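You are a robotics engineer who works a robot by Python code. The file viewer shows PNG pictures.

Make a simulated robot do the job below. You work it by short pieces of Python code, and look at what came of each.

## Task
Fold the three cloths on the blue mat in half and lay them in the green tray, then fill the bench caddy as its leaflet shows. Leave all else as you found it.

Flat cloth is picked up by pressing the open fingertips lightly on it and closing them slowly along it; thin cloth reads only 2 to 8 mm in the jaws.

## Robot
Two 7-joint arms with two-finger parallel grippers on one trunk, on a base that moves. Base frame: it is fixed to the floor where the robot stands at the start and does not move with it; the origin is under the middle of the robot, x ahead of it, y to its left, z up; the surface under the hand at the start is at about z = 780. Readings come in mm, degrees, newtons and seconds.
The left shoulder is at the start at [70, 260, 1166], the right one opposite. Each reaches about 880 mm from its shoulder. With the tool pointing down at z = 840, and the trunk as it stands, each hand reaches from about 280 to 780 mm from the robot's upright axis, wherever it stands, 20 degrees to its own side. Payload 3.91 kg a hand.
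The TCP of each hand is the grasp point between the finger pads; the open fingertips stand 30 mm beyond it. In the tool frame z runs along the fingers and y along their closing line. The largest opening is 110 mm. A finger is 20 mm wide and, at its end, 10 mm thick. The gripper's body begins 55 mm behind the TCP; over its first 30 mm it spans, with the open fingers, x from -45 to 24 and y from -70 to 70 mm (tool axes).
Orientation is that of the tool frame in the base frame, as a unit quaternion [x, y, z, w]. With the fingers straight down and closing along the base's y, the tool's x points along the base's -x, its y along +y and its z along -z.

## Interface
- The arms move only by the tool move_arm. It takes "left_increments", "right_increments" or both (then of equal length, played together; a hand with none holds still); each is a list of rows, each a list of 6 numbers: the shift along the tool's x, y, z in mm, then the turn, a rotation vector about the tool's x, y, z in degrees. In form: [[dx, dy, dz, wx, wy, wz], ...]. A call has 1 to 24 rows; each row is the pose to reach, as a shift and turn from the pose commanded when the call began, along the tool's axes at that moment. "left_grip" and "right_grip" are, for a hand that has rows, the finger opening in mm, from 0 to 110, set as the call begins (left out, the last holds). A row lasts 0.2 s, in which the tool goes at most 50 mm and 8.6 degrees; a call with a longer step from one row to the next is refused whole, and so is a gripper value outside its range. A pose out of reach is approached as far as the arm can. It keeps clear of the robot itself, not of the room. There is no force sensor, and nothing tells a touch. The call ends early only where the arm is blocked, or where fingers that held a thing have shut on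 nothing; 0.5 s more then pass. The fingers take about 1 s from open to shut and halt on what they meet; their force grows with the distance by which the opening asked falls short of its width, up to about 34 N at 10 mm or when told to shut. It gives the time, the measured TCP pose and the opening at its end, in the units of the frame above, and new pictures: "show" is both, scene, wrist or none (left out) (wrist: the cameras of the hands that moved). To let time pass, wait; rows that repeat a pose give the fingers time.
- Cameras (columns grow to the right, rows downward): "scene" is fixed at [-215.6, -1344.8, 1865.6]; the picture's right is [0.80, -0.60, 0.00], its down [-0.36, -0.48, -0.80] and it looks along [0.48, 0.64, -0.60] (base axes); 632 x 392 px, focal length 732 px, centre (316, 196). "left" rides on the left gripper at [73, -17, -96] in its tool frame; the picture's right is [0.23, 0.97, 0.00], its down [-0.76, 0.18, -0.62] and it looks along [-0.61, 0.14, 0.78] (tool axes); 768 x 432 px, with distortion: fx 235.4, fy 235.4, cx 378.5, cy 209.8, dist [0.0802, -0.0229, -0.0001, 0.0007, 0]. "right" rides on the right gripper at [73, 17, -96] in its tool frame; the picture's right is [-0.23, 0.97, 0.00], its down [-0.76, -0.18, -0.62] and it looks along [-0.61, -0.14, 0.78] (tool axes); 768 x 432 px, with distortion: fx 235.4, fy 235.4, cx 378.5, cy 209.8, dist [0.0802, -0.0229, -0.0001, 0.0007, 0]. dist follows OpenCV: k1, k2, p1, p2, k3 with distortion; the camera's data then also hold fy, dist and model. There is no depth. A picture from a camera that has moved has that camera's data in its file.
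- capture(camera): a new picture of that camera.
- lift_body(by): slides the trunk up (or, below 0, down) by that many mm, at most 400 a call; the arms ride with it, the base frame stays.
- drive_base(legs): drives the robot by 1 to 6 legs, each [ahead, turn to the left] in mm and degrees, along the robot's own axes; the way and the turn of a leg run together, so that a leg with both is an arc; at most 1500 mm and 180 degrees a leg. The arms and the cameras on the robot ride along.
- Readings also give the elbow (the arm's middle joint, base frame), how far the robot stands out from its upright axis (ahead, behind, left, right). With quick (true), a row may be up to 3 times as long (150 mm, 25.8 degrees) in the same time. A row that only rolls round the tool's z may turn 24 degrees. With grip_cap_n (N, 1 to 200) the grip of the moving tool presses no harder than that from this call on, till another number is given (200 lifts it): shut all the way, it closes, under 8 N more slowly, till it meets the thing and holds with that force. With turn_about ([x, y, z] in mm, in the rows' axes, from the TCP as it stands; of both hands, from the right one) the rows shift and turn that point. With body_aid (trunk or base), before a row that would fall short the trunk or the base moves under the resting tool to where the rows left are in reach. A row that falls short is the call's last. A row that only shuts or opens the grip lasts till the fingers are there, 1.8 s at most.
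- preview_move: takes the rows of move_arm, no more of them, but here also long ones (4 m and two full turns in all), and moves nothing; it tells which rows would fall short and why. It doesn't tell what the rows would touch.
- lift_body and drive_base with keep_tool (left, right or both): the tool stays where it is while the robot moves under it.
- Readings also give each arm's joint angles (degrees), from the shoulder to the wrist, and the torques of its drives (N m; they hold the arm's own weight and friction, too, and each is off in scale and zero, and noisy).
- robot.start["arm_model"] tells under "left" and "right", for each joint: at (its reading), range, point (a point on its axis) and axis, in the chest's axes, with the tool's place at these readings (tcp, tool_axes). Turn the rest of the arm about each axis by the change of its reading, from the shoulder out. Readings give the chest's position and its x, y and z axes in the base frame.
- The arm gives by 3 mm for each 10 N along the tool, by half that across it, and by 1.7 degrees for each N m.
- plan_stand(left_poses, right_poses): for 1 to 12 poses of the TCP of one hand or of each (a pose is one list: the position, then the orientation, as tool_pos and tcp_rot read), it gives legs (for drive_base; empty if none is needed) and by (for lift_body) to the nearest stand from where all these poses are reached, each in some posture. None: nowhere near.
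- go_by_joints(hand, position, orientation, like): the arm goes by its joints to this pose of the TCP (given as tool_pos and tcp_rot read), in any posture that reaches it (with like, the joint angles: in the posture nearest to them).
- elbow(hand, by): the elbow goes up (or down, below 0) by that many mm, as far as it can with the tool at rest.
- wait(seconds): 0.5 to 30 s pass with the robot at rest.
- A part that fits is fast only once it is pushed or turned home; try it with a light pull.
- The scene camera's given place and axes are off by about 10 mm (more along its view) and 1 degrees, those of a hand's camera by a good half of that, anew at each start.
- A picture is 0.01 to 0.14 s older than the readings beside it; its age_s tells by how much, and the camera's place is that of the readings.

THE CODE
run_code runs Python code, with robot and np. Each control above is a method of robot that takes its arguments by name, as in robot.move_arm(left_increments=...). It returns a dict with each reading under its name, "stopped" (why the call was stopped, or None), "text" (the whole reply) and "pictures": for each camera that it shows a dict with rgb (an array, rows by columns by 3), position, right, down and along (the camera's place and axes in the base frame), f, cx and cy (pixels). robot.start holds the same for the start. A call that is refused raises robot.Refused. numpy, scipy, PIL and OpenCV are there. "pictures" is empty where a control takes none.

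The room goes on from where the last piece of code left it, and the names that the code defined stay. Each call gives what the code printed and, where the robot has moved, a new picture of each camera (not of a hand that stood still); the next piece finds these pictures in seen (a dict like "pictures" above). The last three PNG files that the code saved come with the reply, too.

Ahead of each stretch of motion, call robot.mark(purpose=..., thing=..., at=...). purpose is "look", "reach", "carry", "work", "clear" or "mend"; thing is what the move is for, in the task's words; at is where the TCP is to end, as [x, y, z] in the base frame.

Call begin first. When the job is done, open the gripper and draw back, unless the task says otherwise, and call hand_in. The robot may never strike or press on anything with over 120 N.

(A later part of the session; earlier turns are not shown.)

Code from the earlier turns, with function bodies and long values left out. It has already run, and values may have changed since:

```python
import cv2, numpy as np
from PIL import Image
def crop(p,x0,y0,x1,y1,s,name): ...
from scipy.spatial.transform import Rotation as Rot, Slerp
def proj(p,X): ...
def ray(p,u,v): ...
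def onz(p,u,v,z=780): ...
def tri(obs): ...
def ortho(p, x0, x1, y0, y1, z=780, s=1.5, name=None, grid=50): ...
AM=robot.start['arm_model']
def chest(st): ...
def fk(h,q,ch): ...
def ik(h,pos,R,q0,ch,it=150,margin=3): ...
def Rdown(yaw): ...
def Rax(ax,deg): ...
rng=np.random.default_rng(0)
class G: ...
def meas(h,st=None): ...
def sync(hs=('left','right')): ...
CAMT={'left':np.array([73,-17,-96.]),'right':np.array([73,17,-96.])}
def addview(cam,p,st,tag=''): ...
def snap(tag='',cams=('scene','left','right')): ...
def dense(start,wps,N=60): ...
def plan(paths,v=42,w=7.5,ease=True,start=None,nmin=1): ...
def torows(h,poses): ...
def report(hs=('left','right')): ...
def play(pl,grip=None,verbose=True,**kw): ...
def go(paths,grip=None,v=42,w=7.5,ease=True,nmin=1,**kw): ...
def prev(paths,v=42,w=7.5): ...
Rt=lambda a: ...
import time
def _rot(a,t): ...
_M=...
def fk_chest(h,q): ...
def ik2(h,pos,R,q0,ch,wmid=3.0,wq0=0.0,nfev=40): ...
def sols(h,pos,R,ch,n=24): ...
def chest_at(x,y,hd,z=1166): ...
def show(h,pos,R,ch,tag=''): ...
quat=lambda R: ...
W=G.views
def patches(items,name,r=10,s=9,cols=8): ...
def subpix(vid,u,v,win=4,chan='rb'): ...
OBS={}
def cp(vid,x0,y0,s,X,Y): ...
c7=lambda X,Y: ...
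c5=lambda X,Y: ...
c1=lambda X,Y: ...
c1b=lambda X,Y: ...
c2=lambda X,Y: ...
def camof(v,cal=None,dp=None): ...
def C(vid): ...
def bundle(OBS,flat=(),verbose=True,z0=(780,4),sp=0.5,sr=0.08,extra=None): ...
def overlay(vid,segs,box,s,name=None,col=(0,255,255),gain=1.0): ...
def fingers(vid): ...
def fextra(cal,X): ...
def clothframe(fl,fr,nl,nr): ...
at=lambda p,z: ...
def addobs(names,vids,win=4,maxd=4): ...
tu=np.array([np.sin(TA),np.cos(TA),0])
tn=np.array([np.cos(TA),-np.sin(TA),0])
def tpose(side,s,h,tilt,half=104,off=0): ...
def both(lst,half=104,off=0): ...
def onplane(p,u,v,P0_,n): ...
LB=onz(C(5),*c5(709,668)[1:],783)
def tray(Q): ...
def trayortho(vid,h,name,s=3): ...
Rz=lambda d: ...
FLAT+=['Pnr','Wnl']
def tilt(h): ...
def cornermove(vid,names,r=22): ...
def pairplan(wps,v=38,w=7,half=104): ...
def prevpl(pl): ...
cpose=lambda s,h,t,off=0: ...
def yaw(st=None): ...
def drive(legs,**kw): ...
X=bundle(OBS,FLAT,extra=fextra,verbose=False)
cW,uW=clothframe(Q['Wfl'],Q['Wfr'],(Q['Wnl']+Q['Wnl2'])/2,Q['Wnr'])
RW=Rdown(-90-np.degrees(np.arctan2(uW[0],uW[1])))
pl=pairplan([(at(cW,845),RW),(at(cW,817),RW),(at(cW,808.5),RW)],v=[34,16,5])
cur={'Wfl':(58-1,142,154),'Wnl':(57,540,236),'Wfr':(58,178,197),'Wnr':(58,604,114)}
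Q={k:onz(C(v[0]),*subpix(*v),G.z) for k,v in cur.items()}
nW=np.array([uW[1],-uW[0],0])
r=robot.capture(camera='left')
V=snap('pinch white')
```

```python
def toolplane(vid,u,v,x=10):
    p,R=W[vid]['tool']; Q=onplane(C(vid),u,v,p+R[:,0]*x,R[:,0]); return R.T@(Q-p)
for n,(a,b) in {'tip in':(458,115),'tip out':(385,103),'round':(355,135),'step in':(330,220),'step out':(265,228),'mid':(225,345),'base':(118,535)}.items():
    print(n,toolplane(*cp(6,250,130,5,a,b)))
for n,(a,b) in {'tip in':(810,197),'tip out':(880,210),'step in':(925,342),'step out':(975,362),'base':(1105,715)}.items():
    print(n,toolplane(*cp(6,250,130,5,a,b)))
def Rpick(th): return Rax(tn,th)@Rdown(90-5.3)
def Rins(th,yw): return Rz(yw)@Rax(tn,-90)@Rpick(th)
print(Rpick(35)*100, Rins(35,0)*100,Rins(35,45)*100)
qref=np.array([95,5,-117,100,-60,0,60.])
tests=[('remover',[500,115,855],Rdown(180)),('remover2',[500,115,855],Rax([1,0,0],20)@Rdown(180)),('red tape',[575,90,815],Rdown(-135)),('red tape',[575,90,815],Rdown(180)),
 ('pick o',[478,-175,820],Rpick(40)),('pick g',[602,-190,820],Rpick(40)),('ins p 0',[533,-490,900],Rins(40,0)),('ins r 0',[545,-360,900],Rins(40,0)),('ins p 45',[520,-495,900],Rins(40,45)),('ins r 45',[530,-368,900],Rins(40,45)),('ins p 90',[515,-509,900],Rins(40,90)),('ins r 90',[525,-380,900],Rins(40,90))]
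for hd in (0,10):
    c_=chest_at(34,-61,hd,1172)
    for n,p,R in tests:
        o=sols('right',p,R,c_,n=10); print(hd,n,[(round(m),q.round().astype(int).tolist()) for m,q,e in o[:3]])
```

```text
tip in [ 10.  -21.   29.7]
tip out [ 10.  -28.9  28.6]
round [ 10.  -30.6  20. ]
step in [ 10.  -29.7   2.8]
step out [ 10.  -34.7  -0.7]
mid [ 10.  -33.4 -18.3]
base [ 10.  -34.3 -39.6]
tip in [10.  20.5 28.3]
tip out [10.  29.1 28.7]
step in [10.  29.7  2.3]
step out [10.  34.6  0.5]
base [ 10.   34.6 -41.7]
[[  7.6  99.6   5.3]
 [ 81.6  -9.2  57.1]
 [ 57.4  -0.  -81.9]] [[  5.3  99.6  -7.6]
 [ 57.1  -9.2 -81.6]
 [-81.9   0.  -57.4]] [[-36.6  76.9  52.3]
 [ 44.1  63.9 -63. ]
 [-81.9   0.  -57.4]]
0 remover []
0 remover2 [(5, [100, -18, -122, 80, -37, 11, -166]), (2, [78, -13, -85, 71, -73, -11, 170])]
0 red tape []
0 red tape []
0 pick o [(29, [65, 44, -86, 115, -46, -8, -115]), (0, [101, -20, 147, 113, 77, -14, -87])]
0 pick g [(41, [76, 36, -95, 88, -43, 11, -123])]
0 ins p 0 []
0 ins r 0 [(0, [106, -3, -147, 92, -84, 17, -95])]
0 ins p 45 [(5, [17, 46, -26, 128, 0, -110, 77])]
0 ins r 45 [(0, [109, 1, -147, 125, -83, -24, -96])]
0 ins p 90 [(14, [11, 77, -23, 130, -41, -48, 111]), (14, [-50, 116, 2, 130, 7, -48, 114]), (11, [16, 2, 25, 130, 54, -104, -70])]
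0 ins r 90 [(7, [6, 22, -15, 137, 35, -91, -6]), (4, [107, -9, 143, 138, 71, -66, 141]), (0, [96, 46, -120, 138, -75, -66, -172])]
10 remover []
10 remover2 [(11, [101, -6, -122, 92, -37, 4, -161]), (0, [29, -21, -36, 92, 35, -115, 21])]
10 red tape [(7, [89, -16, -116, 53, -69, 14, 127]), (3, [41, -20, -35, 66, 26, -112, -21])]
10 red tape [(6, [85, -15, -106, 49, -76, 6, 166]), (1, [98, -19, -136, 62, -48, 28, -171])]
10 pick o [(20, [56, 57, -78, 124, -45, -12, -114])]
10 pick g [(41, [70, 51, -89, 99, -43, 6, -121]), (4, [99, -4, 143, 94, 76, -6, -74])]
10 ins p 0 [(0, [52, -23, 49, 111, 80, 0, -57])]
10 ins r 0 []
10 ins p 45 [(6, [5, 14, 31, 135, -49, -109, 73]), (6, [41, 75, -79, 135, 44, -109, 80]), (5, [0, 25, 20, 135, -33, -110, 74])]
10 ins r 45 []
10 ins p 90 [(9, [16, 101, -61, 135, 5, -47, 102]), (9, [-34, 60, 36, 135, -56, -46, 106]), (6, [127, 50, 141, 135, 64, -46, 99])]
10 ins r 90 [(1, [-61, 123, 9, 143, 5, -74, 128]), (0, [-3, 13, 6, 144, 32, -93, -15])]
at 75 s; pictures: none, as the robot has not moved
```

```python
def bfk(h,Q):
    Pn,A,at_,tcp,TA=_M[h]; n=len(Q); R=np.tile(np.eye(3),(n,1,1)); t=np.zeros((n,3)); pts=np.zeros((n,7,3)); axs=np.zeros((n,7,3))
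    for i in range(7):
        pts[:,i]=R@Pn[i]+t; axs[:,i]=R@A[i]; a=A[i]
        K=np.array([[0,-a[2],a[1]],[a[2],0,-a[0]],[-a[1],a[0],0]]); th=np.radians(Q[:,i]-at_[i])[:,None,None]
        Ri=np.eye(3)+np.sin(th)*K+(1-np.cos(th))*(K@K); t=t+np.einsum('nij,nj->ni',R,Pn[i]-Ri@Pn[i]); R=R@Ri
    return R@tcp+t,R@TA,pts,axs
def bik(h,Pc,Rc,Q,it=70):
    rg=np.array(AM[h]['range']); mid=rg.mean(1); half=(rg[:,1]-rg[:,0])/2; Q=Q.copy()
    for k in range(it):
        p,R,pts,axs=bfk(h,Q)
        e=np.c_[Pc-p,300*Rot.from_matrix(Rc@R.transpose(0,2,1)).as_rotvec()]
        J=np.concatenate([np.cross(axs,p[:,None]-pts),300*axs],2).transpose(0,2,1)*np.radians(1)
        mg=half-np.abs(Q-mid); wv=3*np.exp(-mg/12); sg=np.sign(Q-mid); Jm=wv*sg/12
        H=J.transpose(0,2,1)@J+np.eye(7)*(Jm**2+ (0.3 if k<it//2 else 0.01))[:,None,:]
        dq=np.linalg.solve(H,(np.einsum('nij,ni->nj',J,e)-Jm*wv)[...,None])[...,0]
        dq*=np.minimum(1,18/np.abs(dq).max(1,keepdims=True)); Q=np.clip(Q+dq,rg[:,0],rg[:,1])
    p,R,pts,axs=bfk(h,Q); e=np.linalg.norm(np.c_[Pc-p,300*Rot.from_matrix(Rc@R.transpose(0,2,1)).as_rotvec()],axis=1)
    return Q,e,(half-np.abs(Q-mid)).min(1)
def bsols(h,items,n=12):
    rg=np.array(AM[h]['range'])
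    Pc=np.repeat([c[1].T@(np.array(p)-c[0]) for p,R,c in items],n,0); Rc=np.repeat([c[1].T@R for p,R,c in items],n,0)
    Q,e,m=bik(h,Pc,Rc,rng.uniform(rg[:,0],rg[:,1],(len(Pc),7))); m=np.where(e<2,m,-1)
    return Q.reshape(-1,n,7),m.reshape(-1,n)
t=time.time()
YW=[0,45,75,90,105,120,135,150,180]
for base in [(34,-61,0,1172),(34,-61,10,1172),(0,0,0,1172),(34,-61,0,1300),(34,-61,-20,1172),(-60,-61,0,1172)]:
    c_=chest_at(*base); print('base',base)
    for hole,hn in (([545,-381,895],'red'),([533,-509,895],'purple')):
        Q,m=bsols('right',[(hole,Rins(45,y),c_) for y in YW],16)
        for y,q,mm in zip(YW,Q,m):
            i=np.argsort(-mm)[0]
            if mm[i]>8: print('   ',hn,y,round(mm[i]),q[i].round().astype(int).tolist())
print(time.time()-t)
```

```text
base (34, -61, 0, 1172)
    red 75 13 [43, 49, -74, 131, 53, -102, 39]
    red 90 12 [16, 30, -28, 132, 53, -97, -10]
    red 105 14 [57, 63, -66, 130, -58, -47, 125]
    red 120 18 [39, 64, -43, 126, -55, -32, 100]
    red 135 24 [35, 64, -35, 120, -56, -17, 83]
    red 150 31 [48, 68, -52, 113, -51, -1, 70]
    red 180 33 [95, 62, -114, 99, -37, 32, 50]
    purple 75 16 [9, 18, 5, 128, 39, -96, -18]
    purple 90 19 [26, 72, -30, 125, -57, -44, 119]
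    purple 105 23 [11, 74, -15, 121, -49, -29, 98]
    purple 120 29 [6, 71, -5, 115, -53, -14, 81]
    purple 135 36 [22, 79, -29, 108, -44, 3, 70]
    purple 150 30 [34, 76, -36, 99, -54, 16, 54]
    purple 180 26 [89, 68, -104, 81, -58, 44, 25]
base (34, -61, 10, 1172)
    red 120 11 [90, 86, -114, 133, -25, -32, 99]
    red 135 17 [-7, 72, 4, 127, -52, -16, 83]
    red 150 24 [-2, 75, -1, 120, -52, -1, 70]
    red 180 30 [98, 79, -117, 106, -39, 29, 49]
    purple 75 11 [-39, 119, -11, 133, -15, -56, 153]
    purple 90 13 [-34, 72, 30, 131, -55, -43, 116]
    purple 105 18 [-36, 65, 38, 126, -55, -28, 94]
    purple 120 24 [-37, 65, 41, 120, -55, -12, 79]
    purple 135 30 [97, 101, -115, 114, -32, 7, 71]
    purple 150 38 [86, 97, -105, 106, -34, 21, 59]
    purple 180 29 [-37, 103, 3, 91, -30, 49, 38]
base (0, 0, 0, 1172)
    red 75 20 [16, 4, 18, 123, -27, -95, 27]
    red 90 22 [64, 64, -72, 122, -60, -50, 135]
    red 105 25 [38, 64, -39, 119, -57, -38, 106]
    red 120 29 [34, 66, -33, 115, -54, -22, 88]
    red 135 36 [48, 71, -54, 108, -46, -5, 76]
    red 150 24 [44, 65, -40, 99, -60, 7, 59]
    red 180 37 [92, 60, -110, 82, -46, 42, 38]
    purple 45 14 [16, 27, 9, 114, -24, -101, 63]
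    purple 75 29 [65, 76, -76, 115, -51, -46, 133]
    purple 90 32 [19, 72, -19, 112, -52, -35, 104]
    purple 105 36 [17, 76, -20, 108, -45, -19, 89]
    purple 120 43 [31, 80, -40, 101, -39, -1, 78]
    purple 135 33 [94, 81, -114, 94, -29, 18, 70]
    purple 150 42 [81, 77, -95, 83, -42, 31, 52]
    purple 180 24 [96, 58, -123, 57, -58, 62, 13]
base (34, -61, 0, 1300)
    red 45 10 [25, 34, -47, 110, -16, -105, 107]
    red 75 28 [18, 39, -56, 116, 51, -80, 29]
    red 90 26 [-1, 21, -4, 118, -23, -69, 43]
    red 105 28 [9, 47, -25, 116, -34, -51, 72]
    red 120 32 [10, 50, -24, 112, -41, -35, 66]
    red 135 38 [15, 53, -27, 106, -46, -20, 58]
    red 150 43 [45, 64, -73, 101, -30, 0, 57]
    red 180 33 [57, 56, -77, 83, -51, 24, 29]
    purple 45 24 [16, 48, -44, 110, 20, -91, 75]
    purple 75 30 [5, 55, -25, 114, -24, -62, 90]
    purple 90 32 [11, 66, -39, 112, -18, -45, 87]
    purple 105 36 [-3, 55, -8, 108, -37, -31, 68]
    purple 120 41 [5, 66, -24, 103, -31, -13, 64]
    purple 135 48 [21, 71, -45, 96, -29, 4, 57]
    purple 150 35 [71, 72, -112, 89, -13, 22, 58]
    purple 180 41 [72, 61, -106, 68, -42, 46, 22]
base (34, -61, -20, 1172)
    red 45 10 [107, -8, -135, 99, -74, -21, -132]
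    red 75 19 [39, 18, -58, 112, 42, -96, 18]
    red 90 25 [85, 29, -98, 113, -59, -49, 147]
    red 105 27 [67, 36, -73, 111, -57, -42, 112]
    red 120 35 [79, 40, -93, 109, -38, -24, 99]
    red 135 41 [87, 40, -104, 103, -29, -6, 88]
    red 150 47 [85, 39, -100, 96, -34, 9, 73]
    red 180 31 [86, 29, -98, 73, -53, 38, 38]
    purple 45 14 [105, 13, -133, 102, -70, -33, -149]
    purple 75 25 [23, 2, -3, 112, 1, -89, 3]
    purple 90 35 [89, 47, -106, 109, -38, -37, 123]
    purple 105 33 [93, 49, -114, 107, -26, -21, 106]
    purple 120 43 [85, 52, -102, 101, -30, -6, 88]
    purple 135 40 [89, 50, -107, 93, -28, 11, 77]
    purple 150 42 [84, 47, -97, 82, -42, 25, 58]
    purple 180 30 [92, 30, -115, 55, -54, 58, 23]
base (-60, -61, 0, 1172)
    red 45 8 [106, 14, -138, 99, -76, -23, -133]
    red 75 21 [25, 23, -21, 113, 10, -94, 31]
    red 90 24 [92, 49, -109, 113, -51, -46, 148]
    red 105 33 [68, 57, -75, 111, -49, -39, 114]
    red 120 36 [74, 60, -86, 108, -38, -23, 98]
    red 135 42 [69, 61, -77, 102, -41, -8, 82]
    red 150 40 [89, 59, -107, 95, -29, 12, 75]
    red 180 38 [91, 49, -109, 74, -43, 42, 44]
    purple 45 13 [29, 35, -22, 106, 4, -102, 61]
    purple 75 26 [22, 13, 5, 110, 36, -89, -22]
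    purple 90 36 [65, 68, -74, 108, -46, -38, 116]
    purple 105 39 [77, 71, -92, 105, -33, -22, 101]
    purple 120 45 [71, 72, -83, 99, -34, -6, 86]
    purple 135 41 [63, 70, -70, 90, -43, 8, 68]
    purple 150 33 [93, 66, -114, 82, -30, 29, 64]
    purple 180 29 [92, 50, -117, 52, -55, 60, 21]
1.296586513519287
at 75 s; pictures: none, as the robot has not moved
```

```python
def Rlean(yw,leandir,lean):
    d=np.array([np.cos(np.radians(leandir)),np.sin(np.radians(leandir)),0]); return Rax(np.cross([0,0,-1],d),lean)@Rdown(yw)
T_=[('rem',[500,115,845],Rlean(130,40,25)),('rem b',[500,115,845],Rlean(-140,40,25)),('rem c',[500,115,845],Rlean(40,40,25)),('rem d',[500,115,845],Rlean(-50,40,25)),
('rtape',[575,90,812],Rdown(-135)),('rtape b',[575,90,812],Rdown(-90)),('rtape c',[575,90,812],Rlean(-120,60,15)),
('alc',[605,-23,845],Rlean(180,0,20)),('flux',[790,-235,845],Rlean(175,-5,35)),
('pick o',[478,-175,805],Rpick(45)),('pick g',[602,-190,805],Rpick(45)),('ins r',[545,-381,885],Rins(45,180)),('ins p',[533,-509,885],Rins(45,180)),
('bot a',[500,-390,850],Rlean(175,-5,20)),('bot r',[490,-500,850],Rlean(175,-5,20)),('peg',[505,-570,815],Rdown(-95)),('peg b',[505,-570,815],Rdown(175)),
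('trayR',)+tpose(-1,60,145,38),('trayR2',)+tpose(-1,-57,12,20)]
TL=[tpose(1,60,145,38),tpose(1,-57,12,20)]
print(' '*22,[n for n,_,_ in T_])
for base in [(34,-61,0,1172),(34,-61,8,1172),(34,-61,15,1172),(0,0,0,1172),(0,0,6,1172),(0,0,12,1172),(-15,26,0,1172),(-15,26,6,1172)]:
    c_=chest_at(*base); Q,m=bsols('right',[(p,R,c_) for n,p,R in T_],24)
    m=np.where(Q[:,:,0]>45,m,-1)
    QL,mL=bsols('left',[(p,R,c_) for p,R in TL],24); mL=np.where(QL[:,:,2]<-80,mL,-1)
    print(base,m.max(1).round().astype(int).tolist(),mL.max(1).round())
```

```text
['rem', 'rem b', 'rem c', 'rem d', 'rtape', 'rtape b', 'rtape c', 'alc', 'flux', 'pick o', 'pick g', 'ins r', 'ins p', 'bot a', 'bot r', 'peg', 'peg b', 'trayR', 'trayR2']
(34, -61, 0, 1172) [7, 7, 7, 7, -1, -1, 6, 4, 33, 31, 44, 38, 31, 6, 23, 26, 20, 22, 24] [33. 30.]
(34, -61, 8, 1172) [13, 14, 13, 13, 3, 3, 17, -1, 30, 24, 41, 36, 31, 5, 18, 26, 17, 25, 24] [20. 24.]
(34, -61, 15, 1172) [19, 9, 19, 19, 15, 15, 26, 10, 25, 19, 43, 36, 33, 6, 15, 27, 14, 23, 24] [ 1. 12.]
(0, 0, 0, 1172) [15, 16, 16, 16, -1, -1, 14, 9, 36, 35, 40, 38, 25, 24, 28, 25, 20, 27, 27] [20. 25.]
(0, 0, 6, 1172) [21, 22, 21, 21, 9, 9, 23, 3, 40, 32, 43, 29, 25, 23, 27, 26, 19, 30, 27] [-1. 13.]
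(0, 0, 12, 1172) [26, 16, 26, 26, 19, 19, 27, 3, 33, 28, 44, 30, 21, 19, 24, 27, 15, 26, 25] [-1. -1.]
(-15, 26, 0, 1172) [19, 20, 20, 20, 1, 1, 17, 11, 38, 33, 32, 32, 15, 26, 28, 24, 20, 29, 28] [ 8. 19.]
(-15, 26, 6, 1172) [25, 24, 25, 25, 12, 12, 26, 6, 41, 36, 32, 32, 18, 25, 28, 25, 19, 33, 28] [-1.  3.]
at 75 s; pictures: none, as the robot has not moved
```

```python
cb=np.array(G.st['chest position']); cb[2]=0; turn=8-yaw(); print(turn)
p1,R1=cpose(-300,238,6,off=-35); R1=Rz(30)@R1
mid=(cb+Rz(-turn)@(p1-cb),Rz(-turn)@R1)
c0=(G.cmd['left'][0]+G.cmd['right'][0])/2
pl=pairplan([(at(c0,870),RW),(at(c0+[0,8,0],945),Rz(-5)@RW),mid],v=[20,28,32],w=6)
print(pl['left'][-1][0],pl['right'][-1][0])
if prevpl(pl):
    robot.mark(purpose='work',thing='white cloth',at=[float(x) for x in pl['left'][-1][0]])
    play(pl,grip={'left':0,'right':0},grip_cap_n=25)
    V=snap('white hanging')
```

```text
68.40222926106144
[ 289.7 -365.  1050.8] [ 146.  -515.4 1050.8]
13 rows: every row is in reach
left pos [ 290.3 -364.1 1050.6] err [ 0.6  0.9 -0.2] rerr 0.4 open 2.4 q [124.5, 9.9, -99.5, 127.2, -70.7, 20.5, -45.1] tq [14.55, 0.48, 5.78, -2.46, -0.24, -0.04, 0.1]
right pos [ 145.8 -514.3 1049.8] err [-0.2  1.1 -1. ] rerr 0.5 open 2.2 q [123.3, 21.1, -105.5, 121.9, -69.9, 18.4, 84.7] tq [16.67, -0.17, 6.08, -2.76, -0.05, -0.01, 0.05]
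t 77.8 chest [35.6, -61.5, 1172.6] base [31.0, -62.4, -60.2] stopped None
views {'scene': 62, 'left': 63, 'right': 64}
at 80 s; pictures: scene, right, left
```

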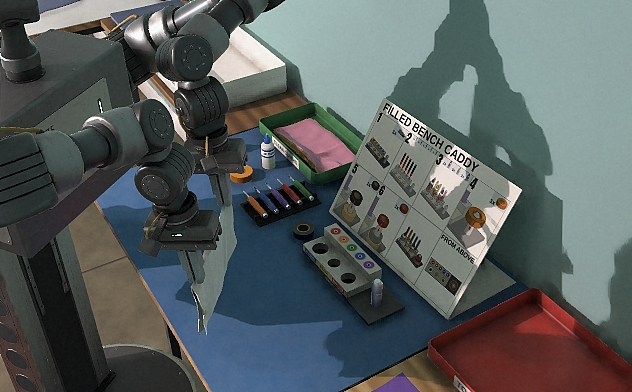

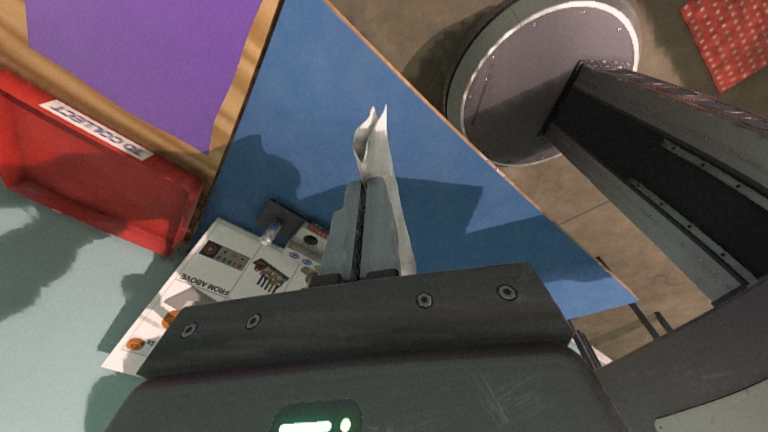

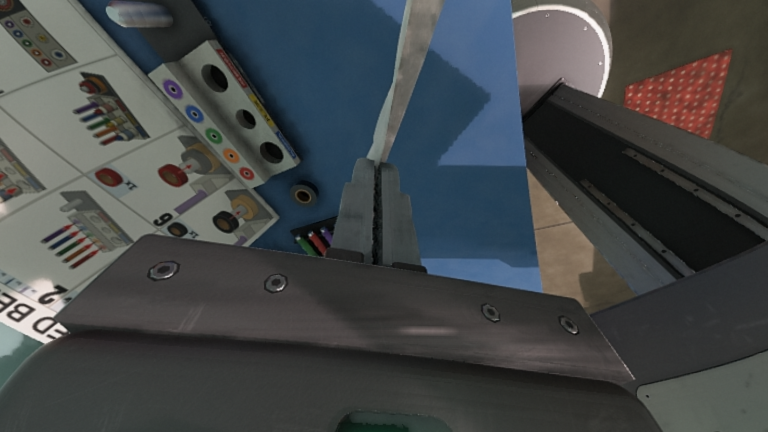

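```python
robot.mark(purpose='carry',thing='white cloth',at=[float(x) for x in tpose(1,-57,16,20)[0]])
drive([[0,68.5]])
pl=pairplan([cpose(*a) for a in [(-130,246,24),(10,206,37),(56,152,38)]],v=[36,32,18],w=6)
if prevpl(pl):
    play(pl); V=snap('white over tray')
    trayortho(V['right']['id'],32,'a.png'); trayortho(V['left']['id'],32,'b.png')
```

```text
left pos [ 403.3   84.  1049.9] err [-0.1  0.6 -0.5] rerr 0.3 open 2.4 q [124.3, 9.9, -99.5, 127.1, -70.7, 20.4, -45.2] tq [15.14, 1.21, 5.81, -2.44, -0.36, -0.11, 0.29]
right pos [ 499.7 -100.5 1050.2] err [-0.4  0.3 -0.3] rerr 0.5 open 2.2 q [123.4, 20.7, -105.5, 121.8, -70.2, 18.4, 84.8] tq [17.09, -0.24, 5.75, -3.35, 0.12, 0.04, 0.03]
t 83.9 chest [35.1, -61.9, 1172.6] base [37.1, -64.5, 11.1] stopped None
16 rows: every row is in reach
left pos [807.1  79.7 958.6] err [ 0.1  2.6 -0. ] rerr 0.4 open 2.4 q [99.5, -10.3, -127.8, 41.8, -40.0, 7.6, -129.2] tq [23.63, 2.3, 2.67, -5.15, 0.26, -0.84, 0.06]
right pos [ 787.9 -131.   960.3] err [ 0.1 -1.   1.7] rerr 0.2 open 2.2 q [107.3, 14.5, -125.2, 78.6, -56.9, -15.5, 81.1] tq [24.07, -0.77, 4.61, -3.62, -0.36, -0.47, -0.02]
t 88.5 chest [35.2, -61.5, 1173.4] base [37.1, -64.5, 11.1] stopped None
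views {'scene': 65, 'left': 66, 'right': 67}
at 89 s; pictures: scene, right, left, a.png, b.png
```

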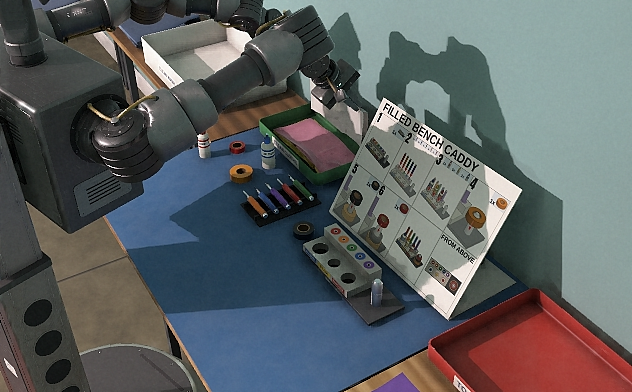

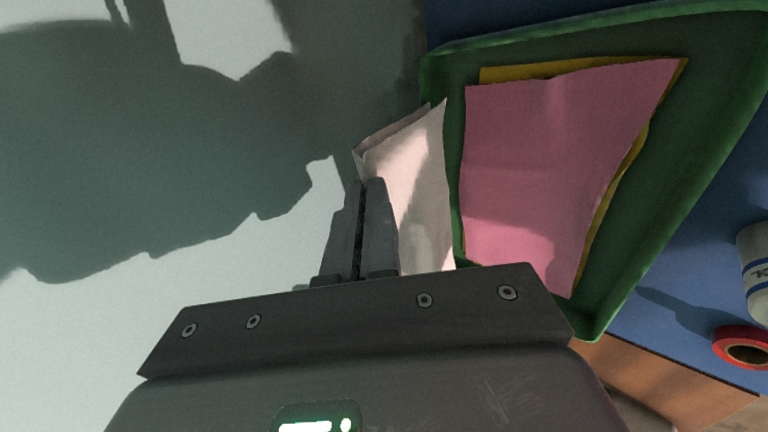

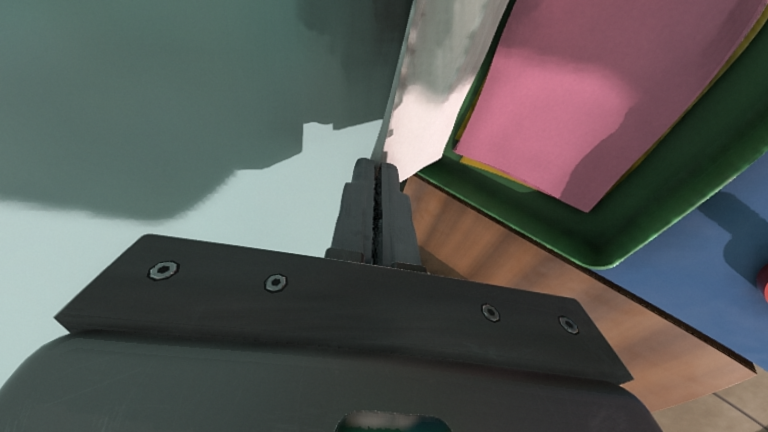

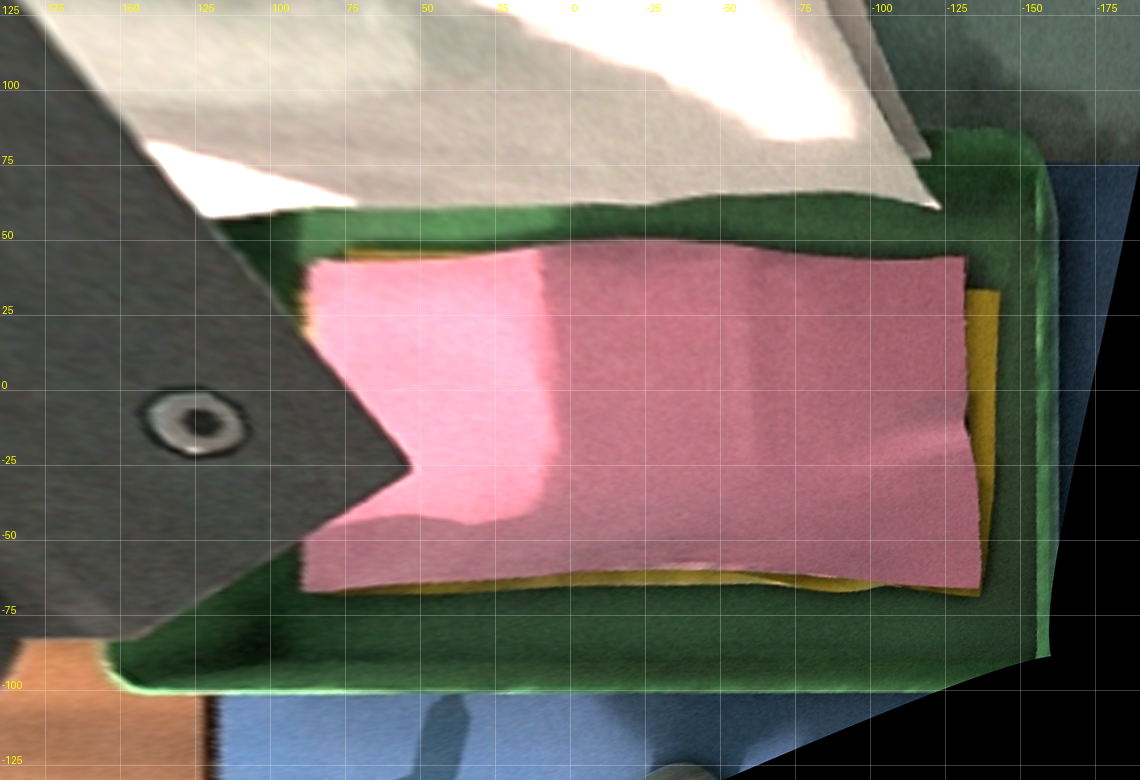

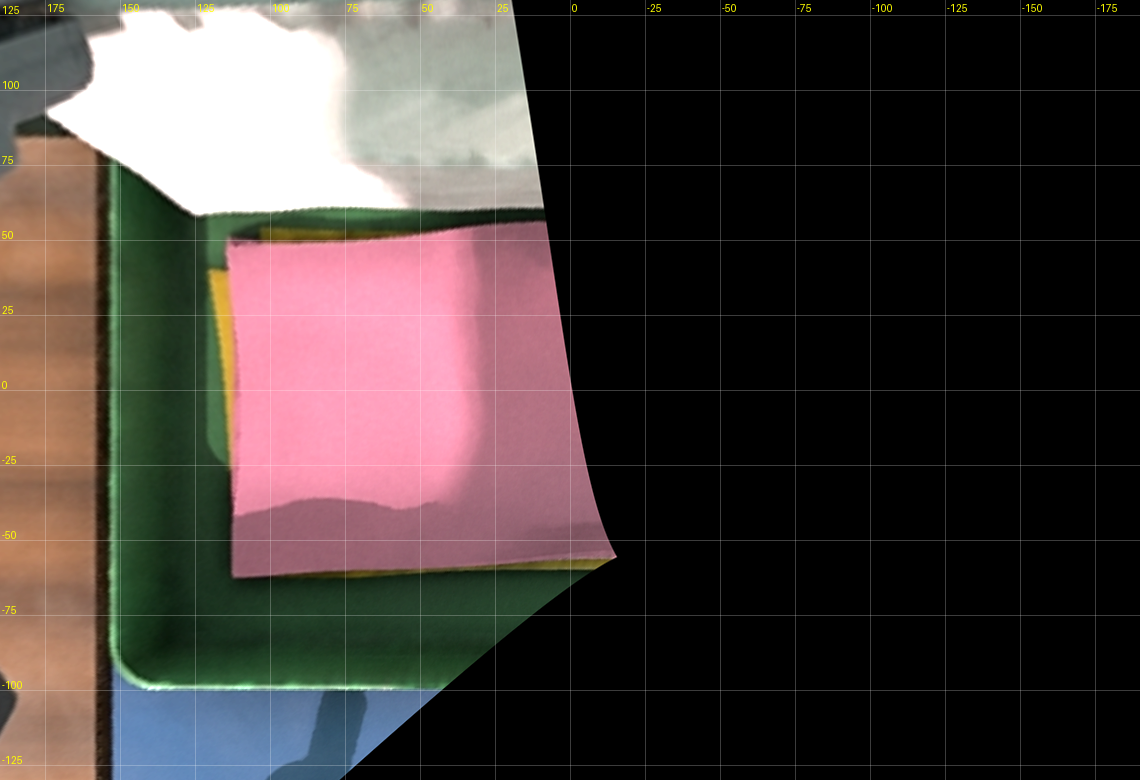

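```python
pl=pairplan([cpose(*a) for a in [(59,125,38),(36,115,36),(2,89,31),(-34,50,25),(-58,16,20)]],v=[14,12,14,16,14])
if prevpl(pl):
    play(pl); V=snap('white laid')
    trayortho(V['right']['id'],7,'a.png')
```

```text
14 rows: every row is in reach
left pos [702.3  88.8 827.3] err [0.7 1.9 0.1] rerr 0.2 open 2.4 q [92.8, -5.3, -125.8, 56.6, -47.4, 5.6, -126.4] tq [22.61, 0.21, 4.57, -2.46, 0.15, -0.44, 0.27]
right pos [ 683.2 -120.4  827.7] err [ 0.8 -0.1  0.5] rerr 0.6 open 2.2 q [95.3, 15.8, -120.9, 85.8, -59.9, -13.5, 87.0] tq [23.75, -0.06, 5.93, -1.21, -0.24, -0.21, 0.05]
t 92.4 chest [35.1, -61.6, 1172.6] base [37.1, -64.5, 11.1] stopped None
views {'scene': 68, 'left': 69, 'right': 70}
at 92 s; pictures: scene, right, left, a.png
```

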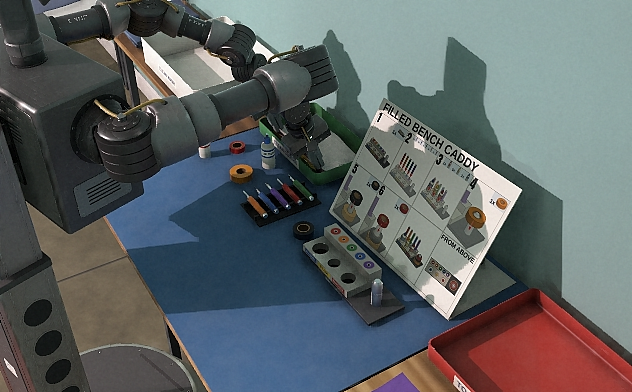

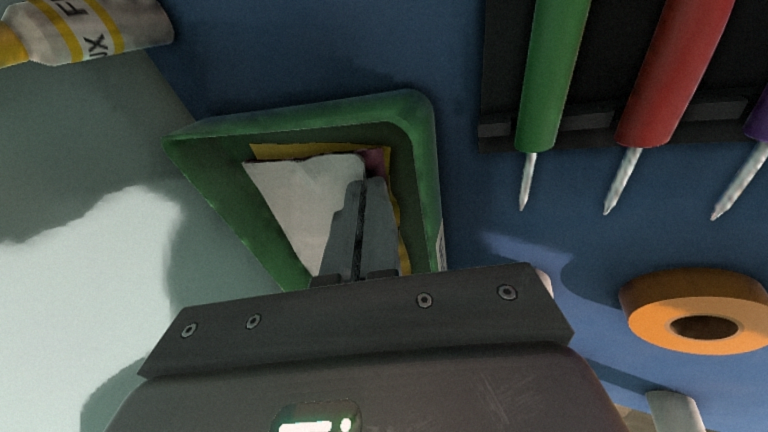

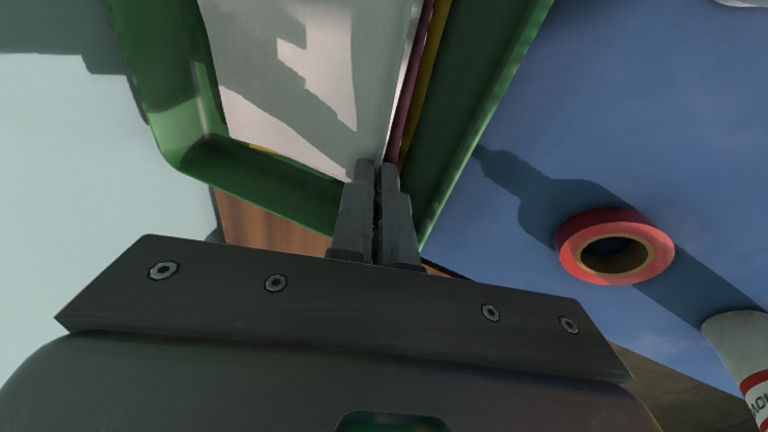

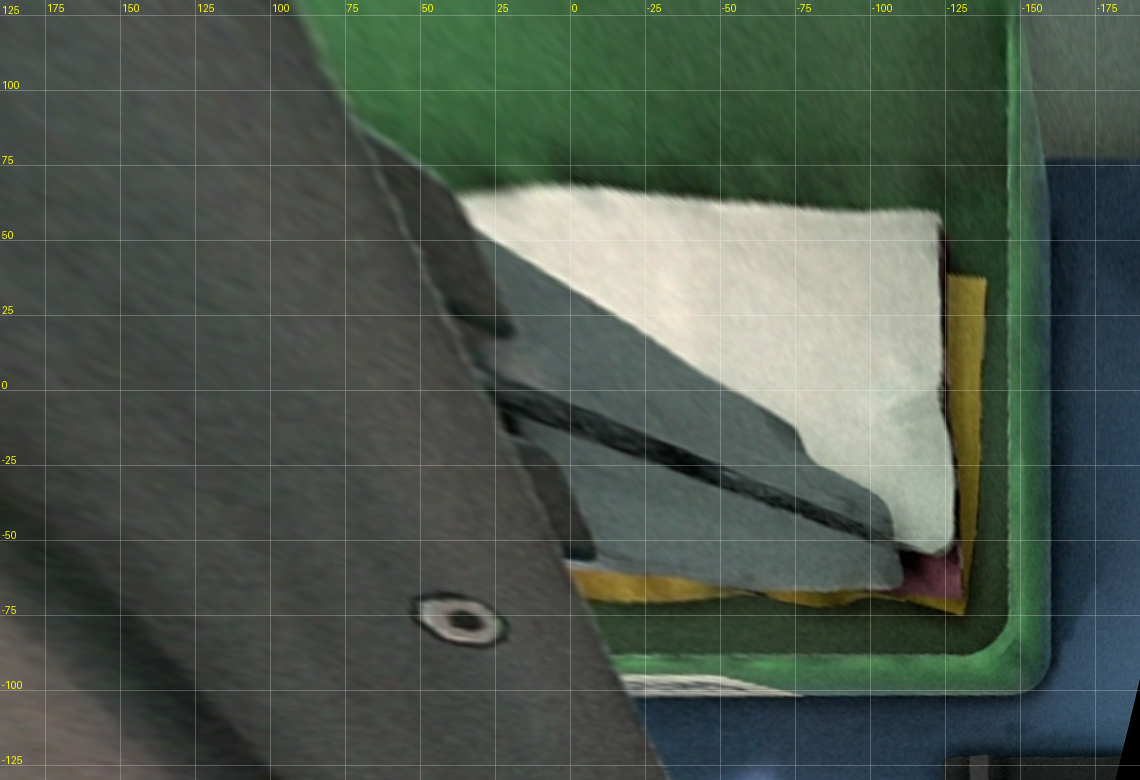

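```python
robot.mark(purpose='clear',thing='white cloth',at=[float(x) for x in tpose(1,-100,150,15)[0]])
play({h:[G.cmd[h]] for h in ('left','right')},grip={'left':20,'right':20},verbose=False)
pl=pairplan([cpose(-63,52,20),cpose(-100,150,15)],v=[18,36]); play(pl)
V=snap('white released')
trayortho(V['right']['id'],7,'a.png')
LT=np.array([759.7,-283.7,1047.9]); lv=(LT-LB); LH=np.linalg.norm(lv); lv/=LH
def leaf(vid,s=3.4,gain=1.3):
    a=np.arange(int(450*s))/s-10; b=LH+10-np.arange(int((LH+20)*s))/s
    A,B=np.meshgrid(a,b); Q=LB-A[...,None]*tu+B[...,None]*lv
    uv=np.clip(proj(C(vid),Q),-1e4,1e4).astype(np.float32)
    return np.clip(cv2.remap(W[vid]['rgb'],uv[...,0],uv[...,1],cv2.INTER_CUBIC)*gain,0,255).astype(np.uint8)
Image.fromarray(leaf(43,gain=1.6)).save('b.png')
Image.fromarray(np.mean([leaf(i) for i in (47,50,53,56,59,62,65,68)],0).astype(np.uint8)).save('c.png')
```

```text
left pos [662.1  92.8 962.6] err [-0.2  2.3  0.6] rerr 0.3 open 20.2 q [108.5, -0.2, -118.5, 71.9, -59.6, 13.4, -120.8] tq [21.3, 0.57, 5.77, -2.87, 0.15, -0.1, 0.12]
right pos [ 643.4 -117.1  962.8] err [ 0.3 -0.5  0.8] rerr 0.5 open 20.2 q [110.7, 18.3, -115.2, 97.8, -70.3, 1.5, 94.6] tq [21.01, -1.2, 6.54, -2.6, -0.02, -0.02, 0.0]
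t 95.1 chest [35.0, -61.5, 1172.3] base [37.1, -64.5, 11.1] stopped None
views {'scene': 71, 'left': 72, 'right': 73}
at 95 s; pictures: scene, right, left, a.png, b.png, c.png
```

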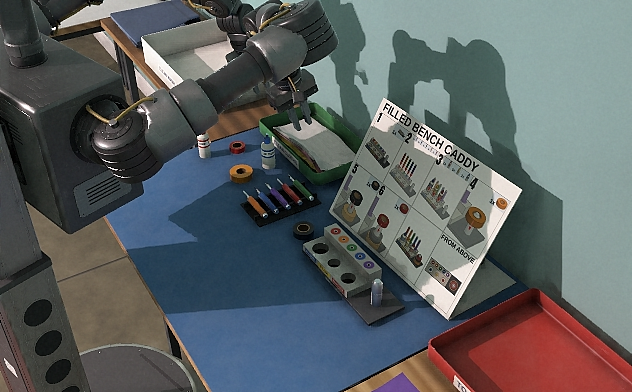

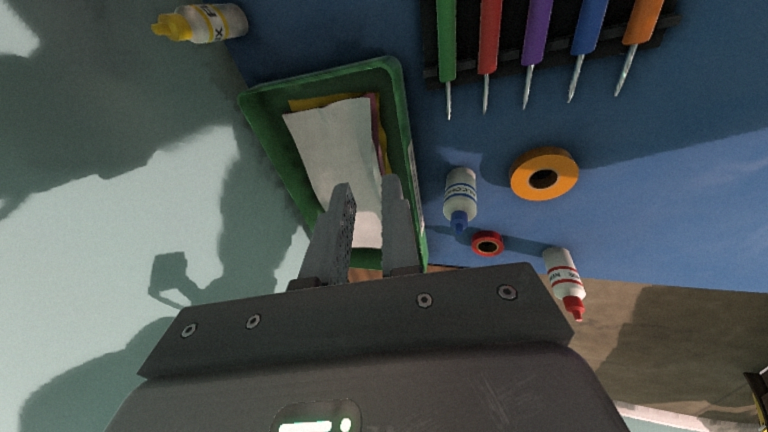

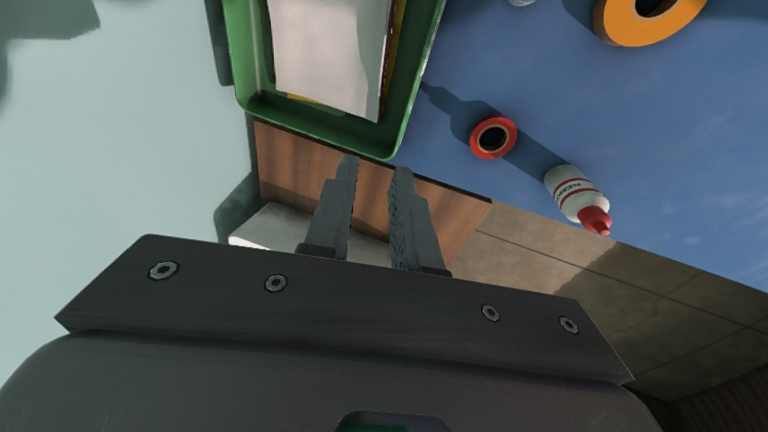

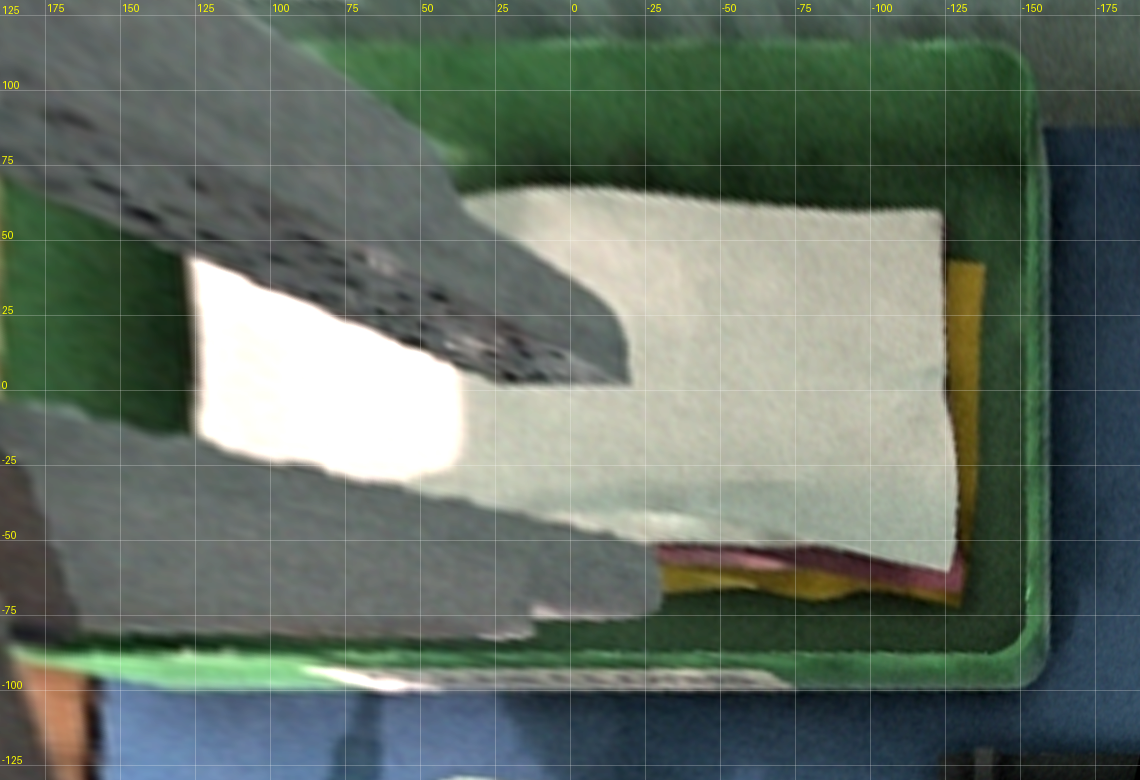

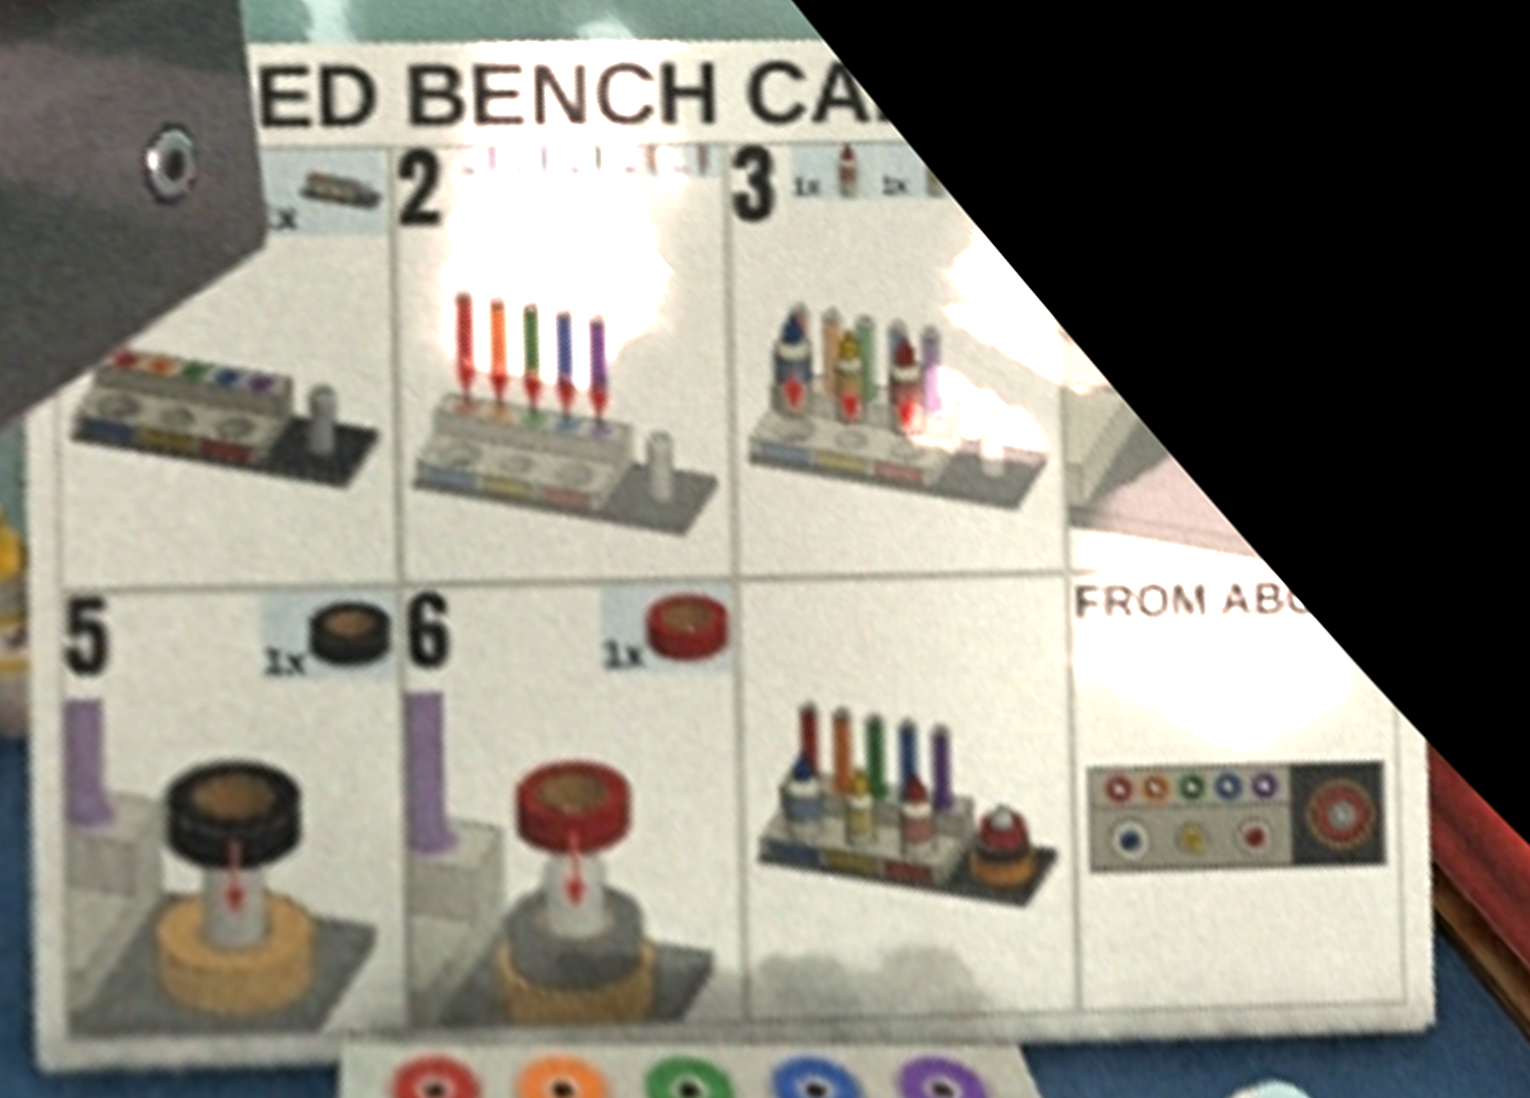

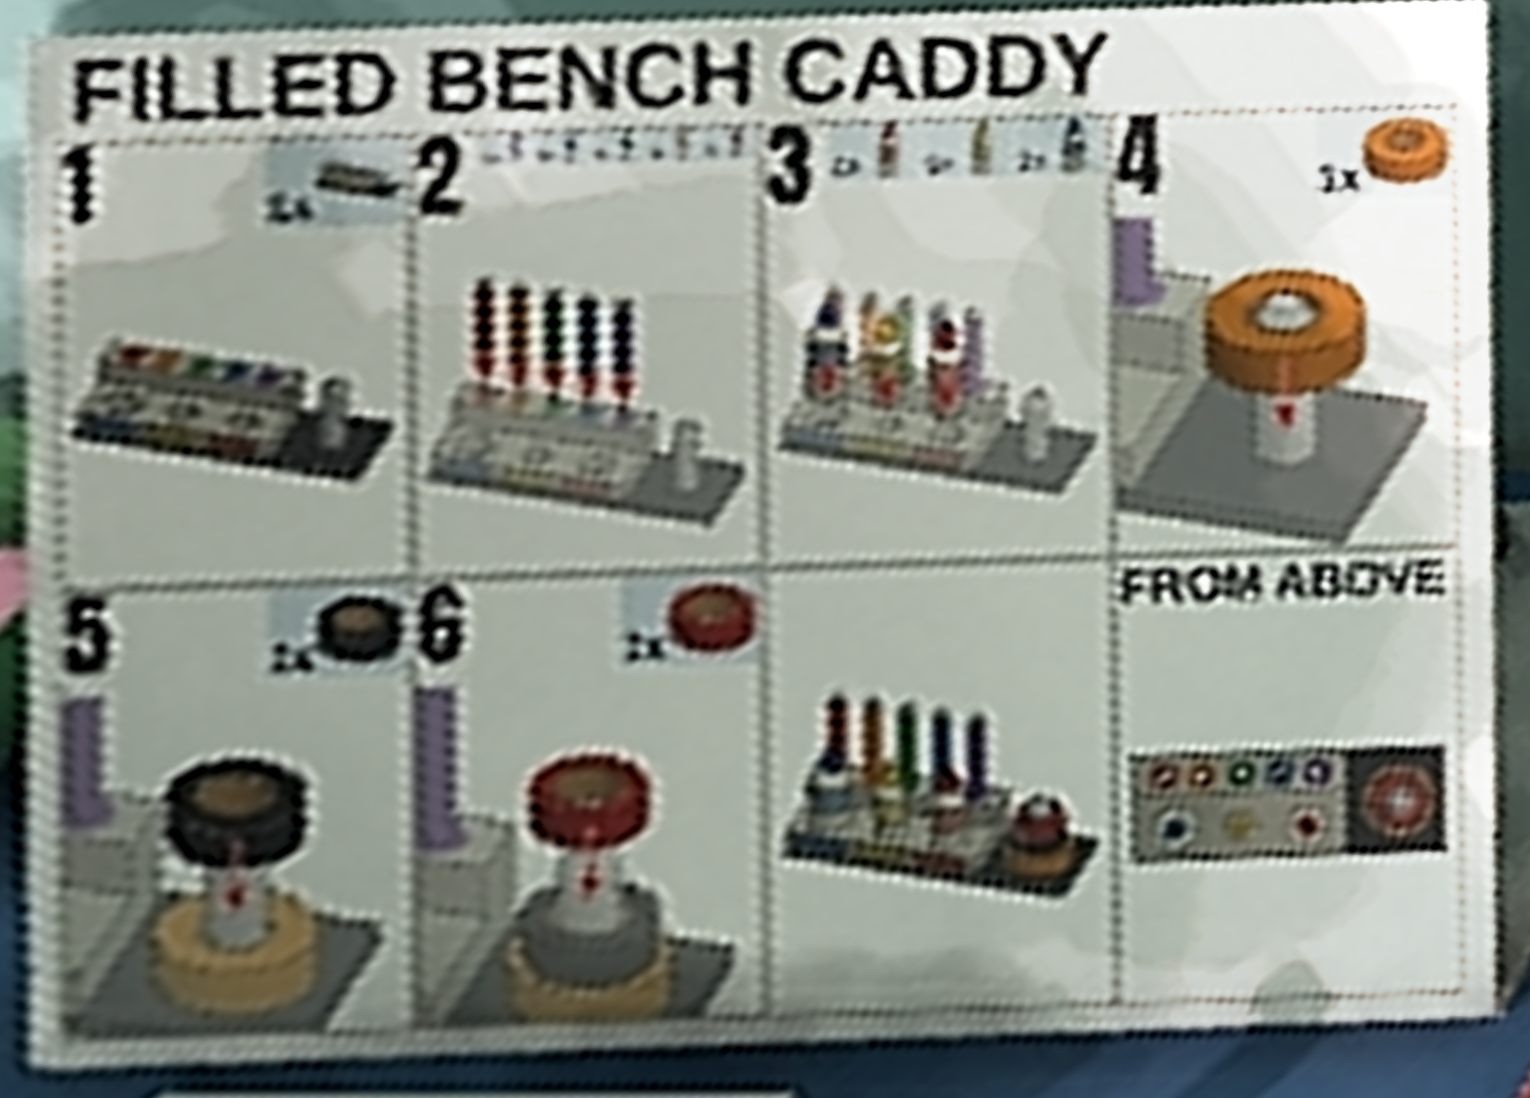

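```python
def blob(vid,Xw,r=5,dark=True):
    u,v=proj(C(vid),Xw); im=W[vid]['rgb'].astype(float)
    for k in range(4):
        x0,y0=int(round(u))-r,int(round(v))-r
        if x0<0 or y0<0 or x0+2*r+1>im.shape[1] or y0+2*r+1>im.shape[0]: return None
        g=im[y0:y0+2*r+1,x0:x0+2*r+1].max(2); yy,xx=np.mgrid[y0:y0+2*r+1,x0:x0+2*r+1]
        w=np.clip((g.min()+0.55*(np.median(g)-g.min()))-g,0,None)*(np.hypot(xx-u,yy-v)<=r)
        u,v=(w*xx).sum()/w.sum(),(w*yy).sum()/w.sum()
    return u,v
it=[]
for vid in (2,34,43,54,63,55,1):
    for k in ('hr','ho','hg','hb','hp'):
        o=blob(vid,X[k],4)
        if o: it.append((k,vid,*o))
patches(it,'a.png',r=12,s=7,cols=9)
ims=[ortho(C(v),465,625,-245,-85,z=799,s=4.5,name='t.png',grid=10) is None or Image.open('t.png').copy() for v in (7,22,42,73)]
I=Image.new('RGB',(1440,1440))
for i,im in enumerate(ims): I.paste(im.point(lambda a:min(255,int(a*1.6))),((i%2)*720,(i//2)*720))
I.save('b.png')
```

```text
at 95 s; pictures: a.png, t.png, b.png
```

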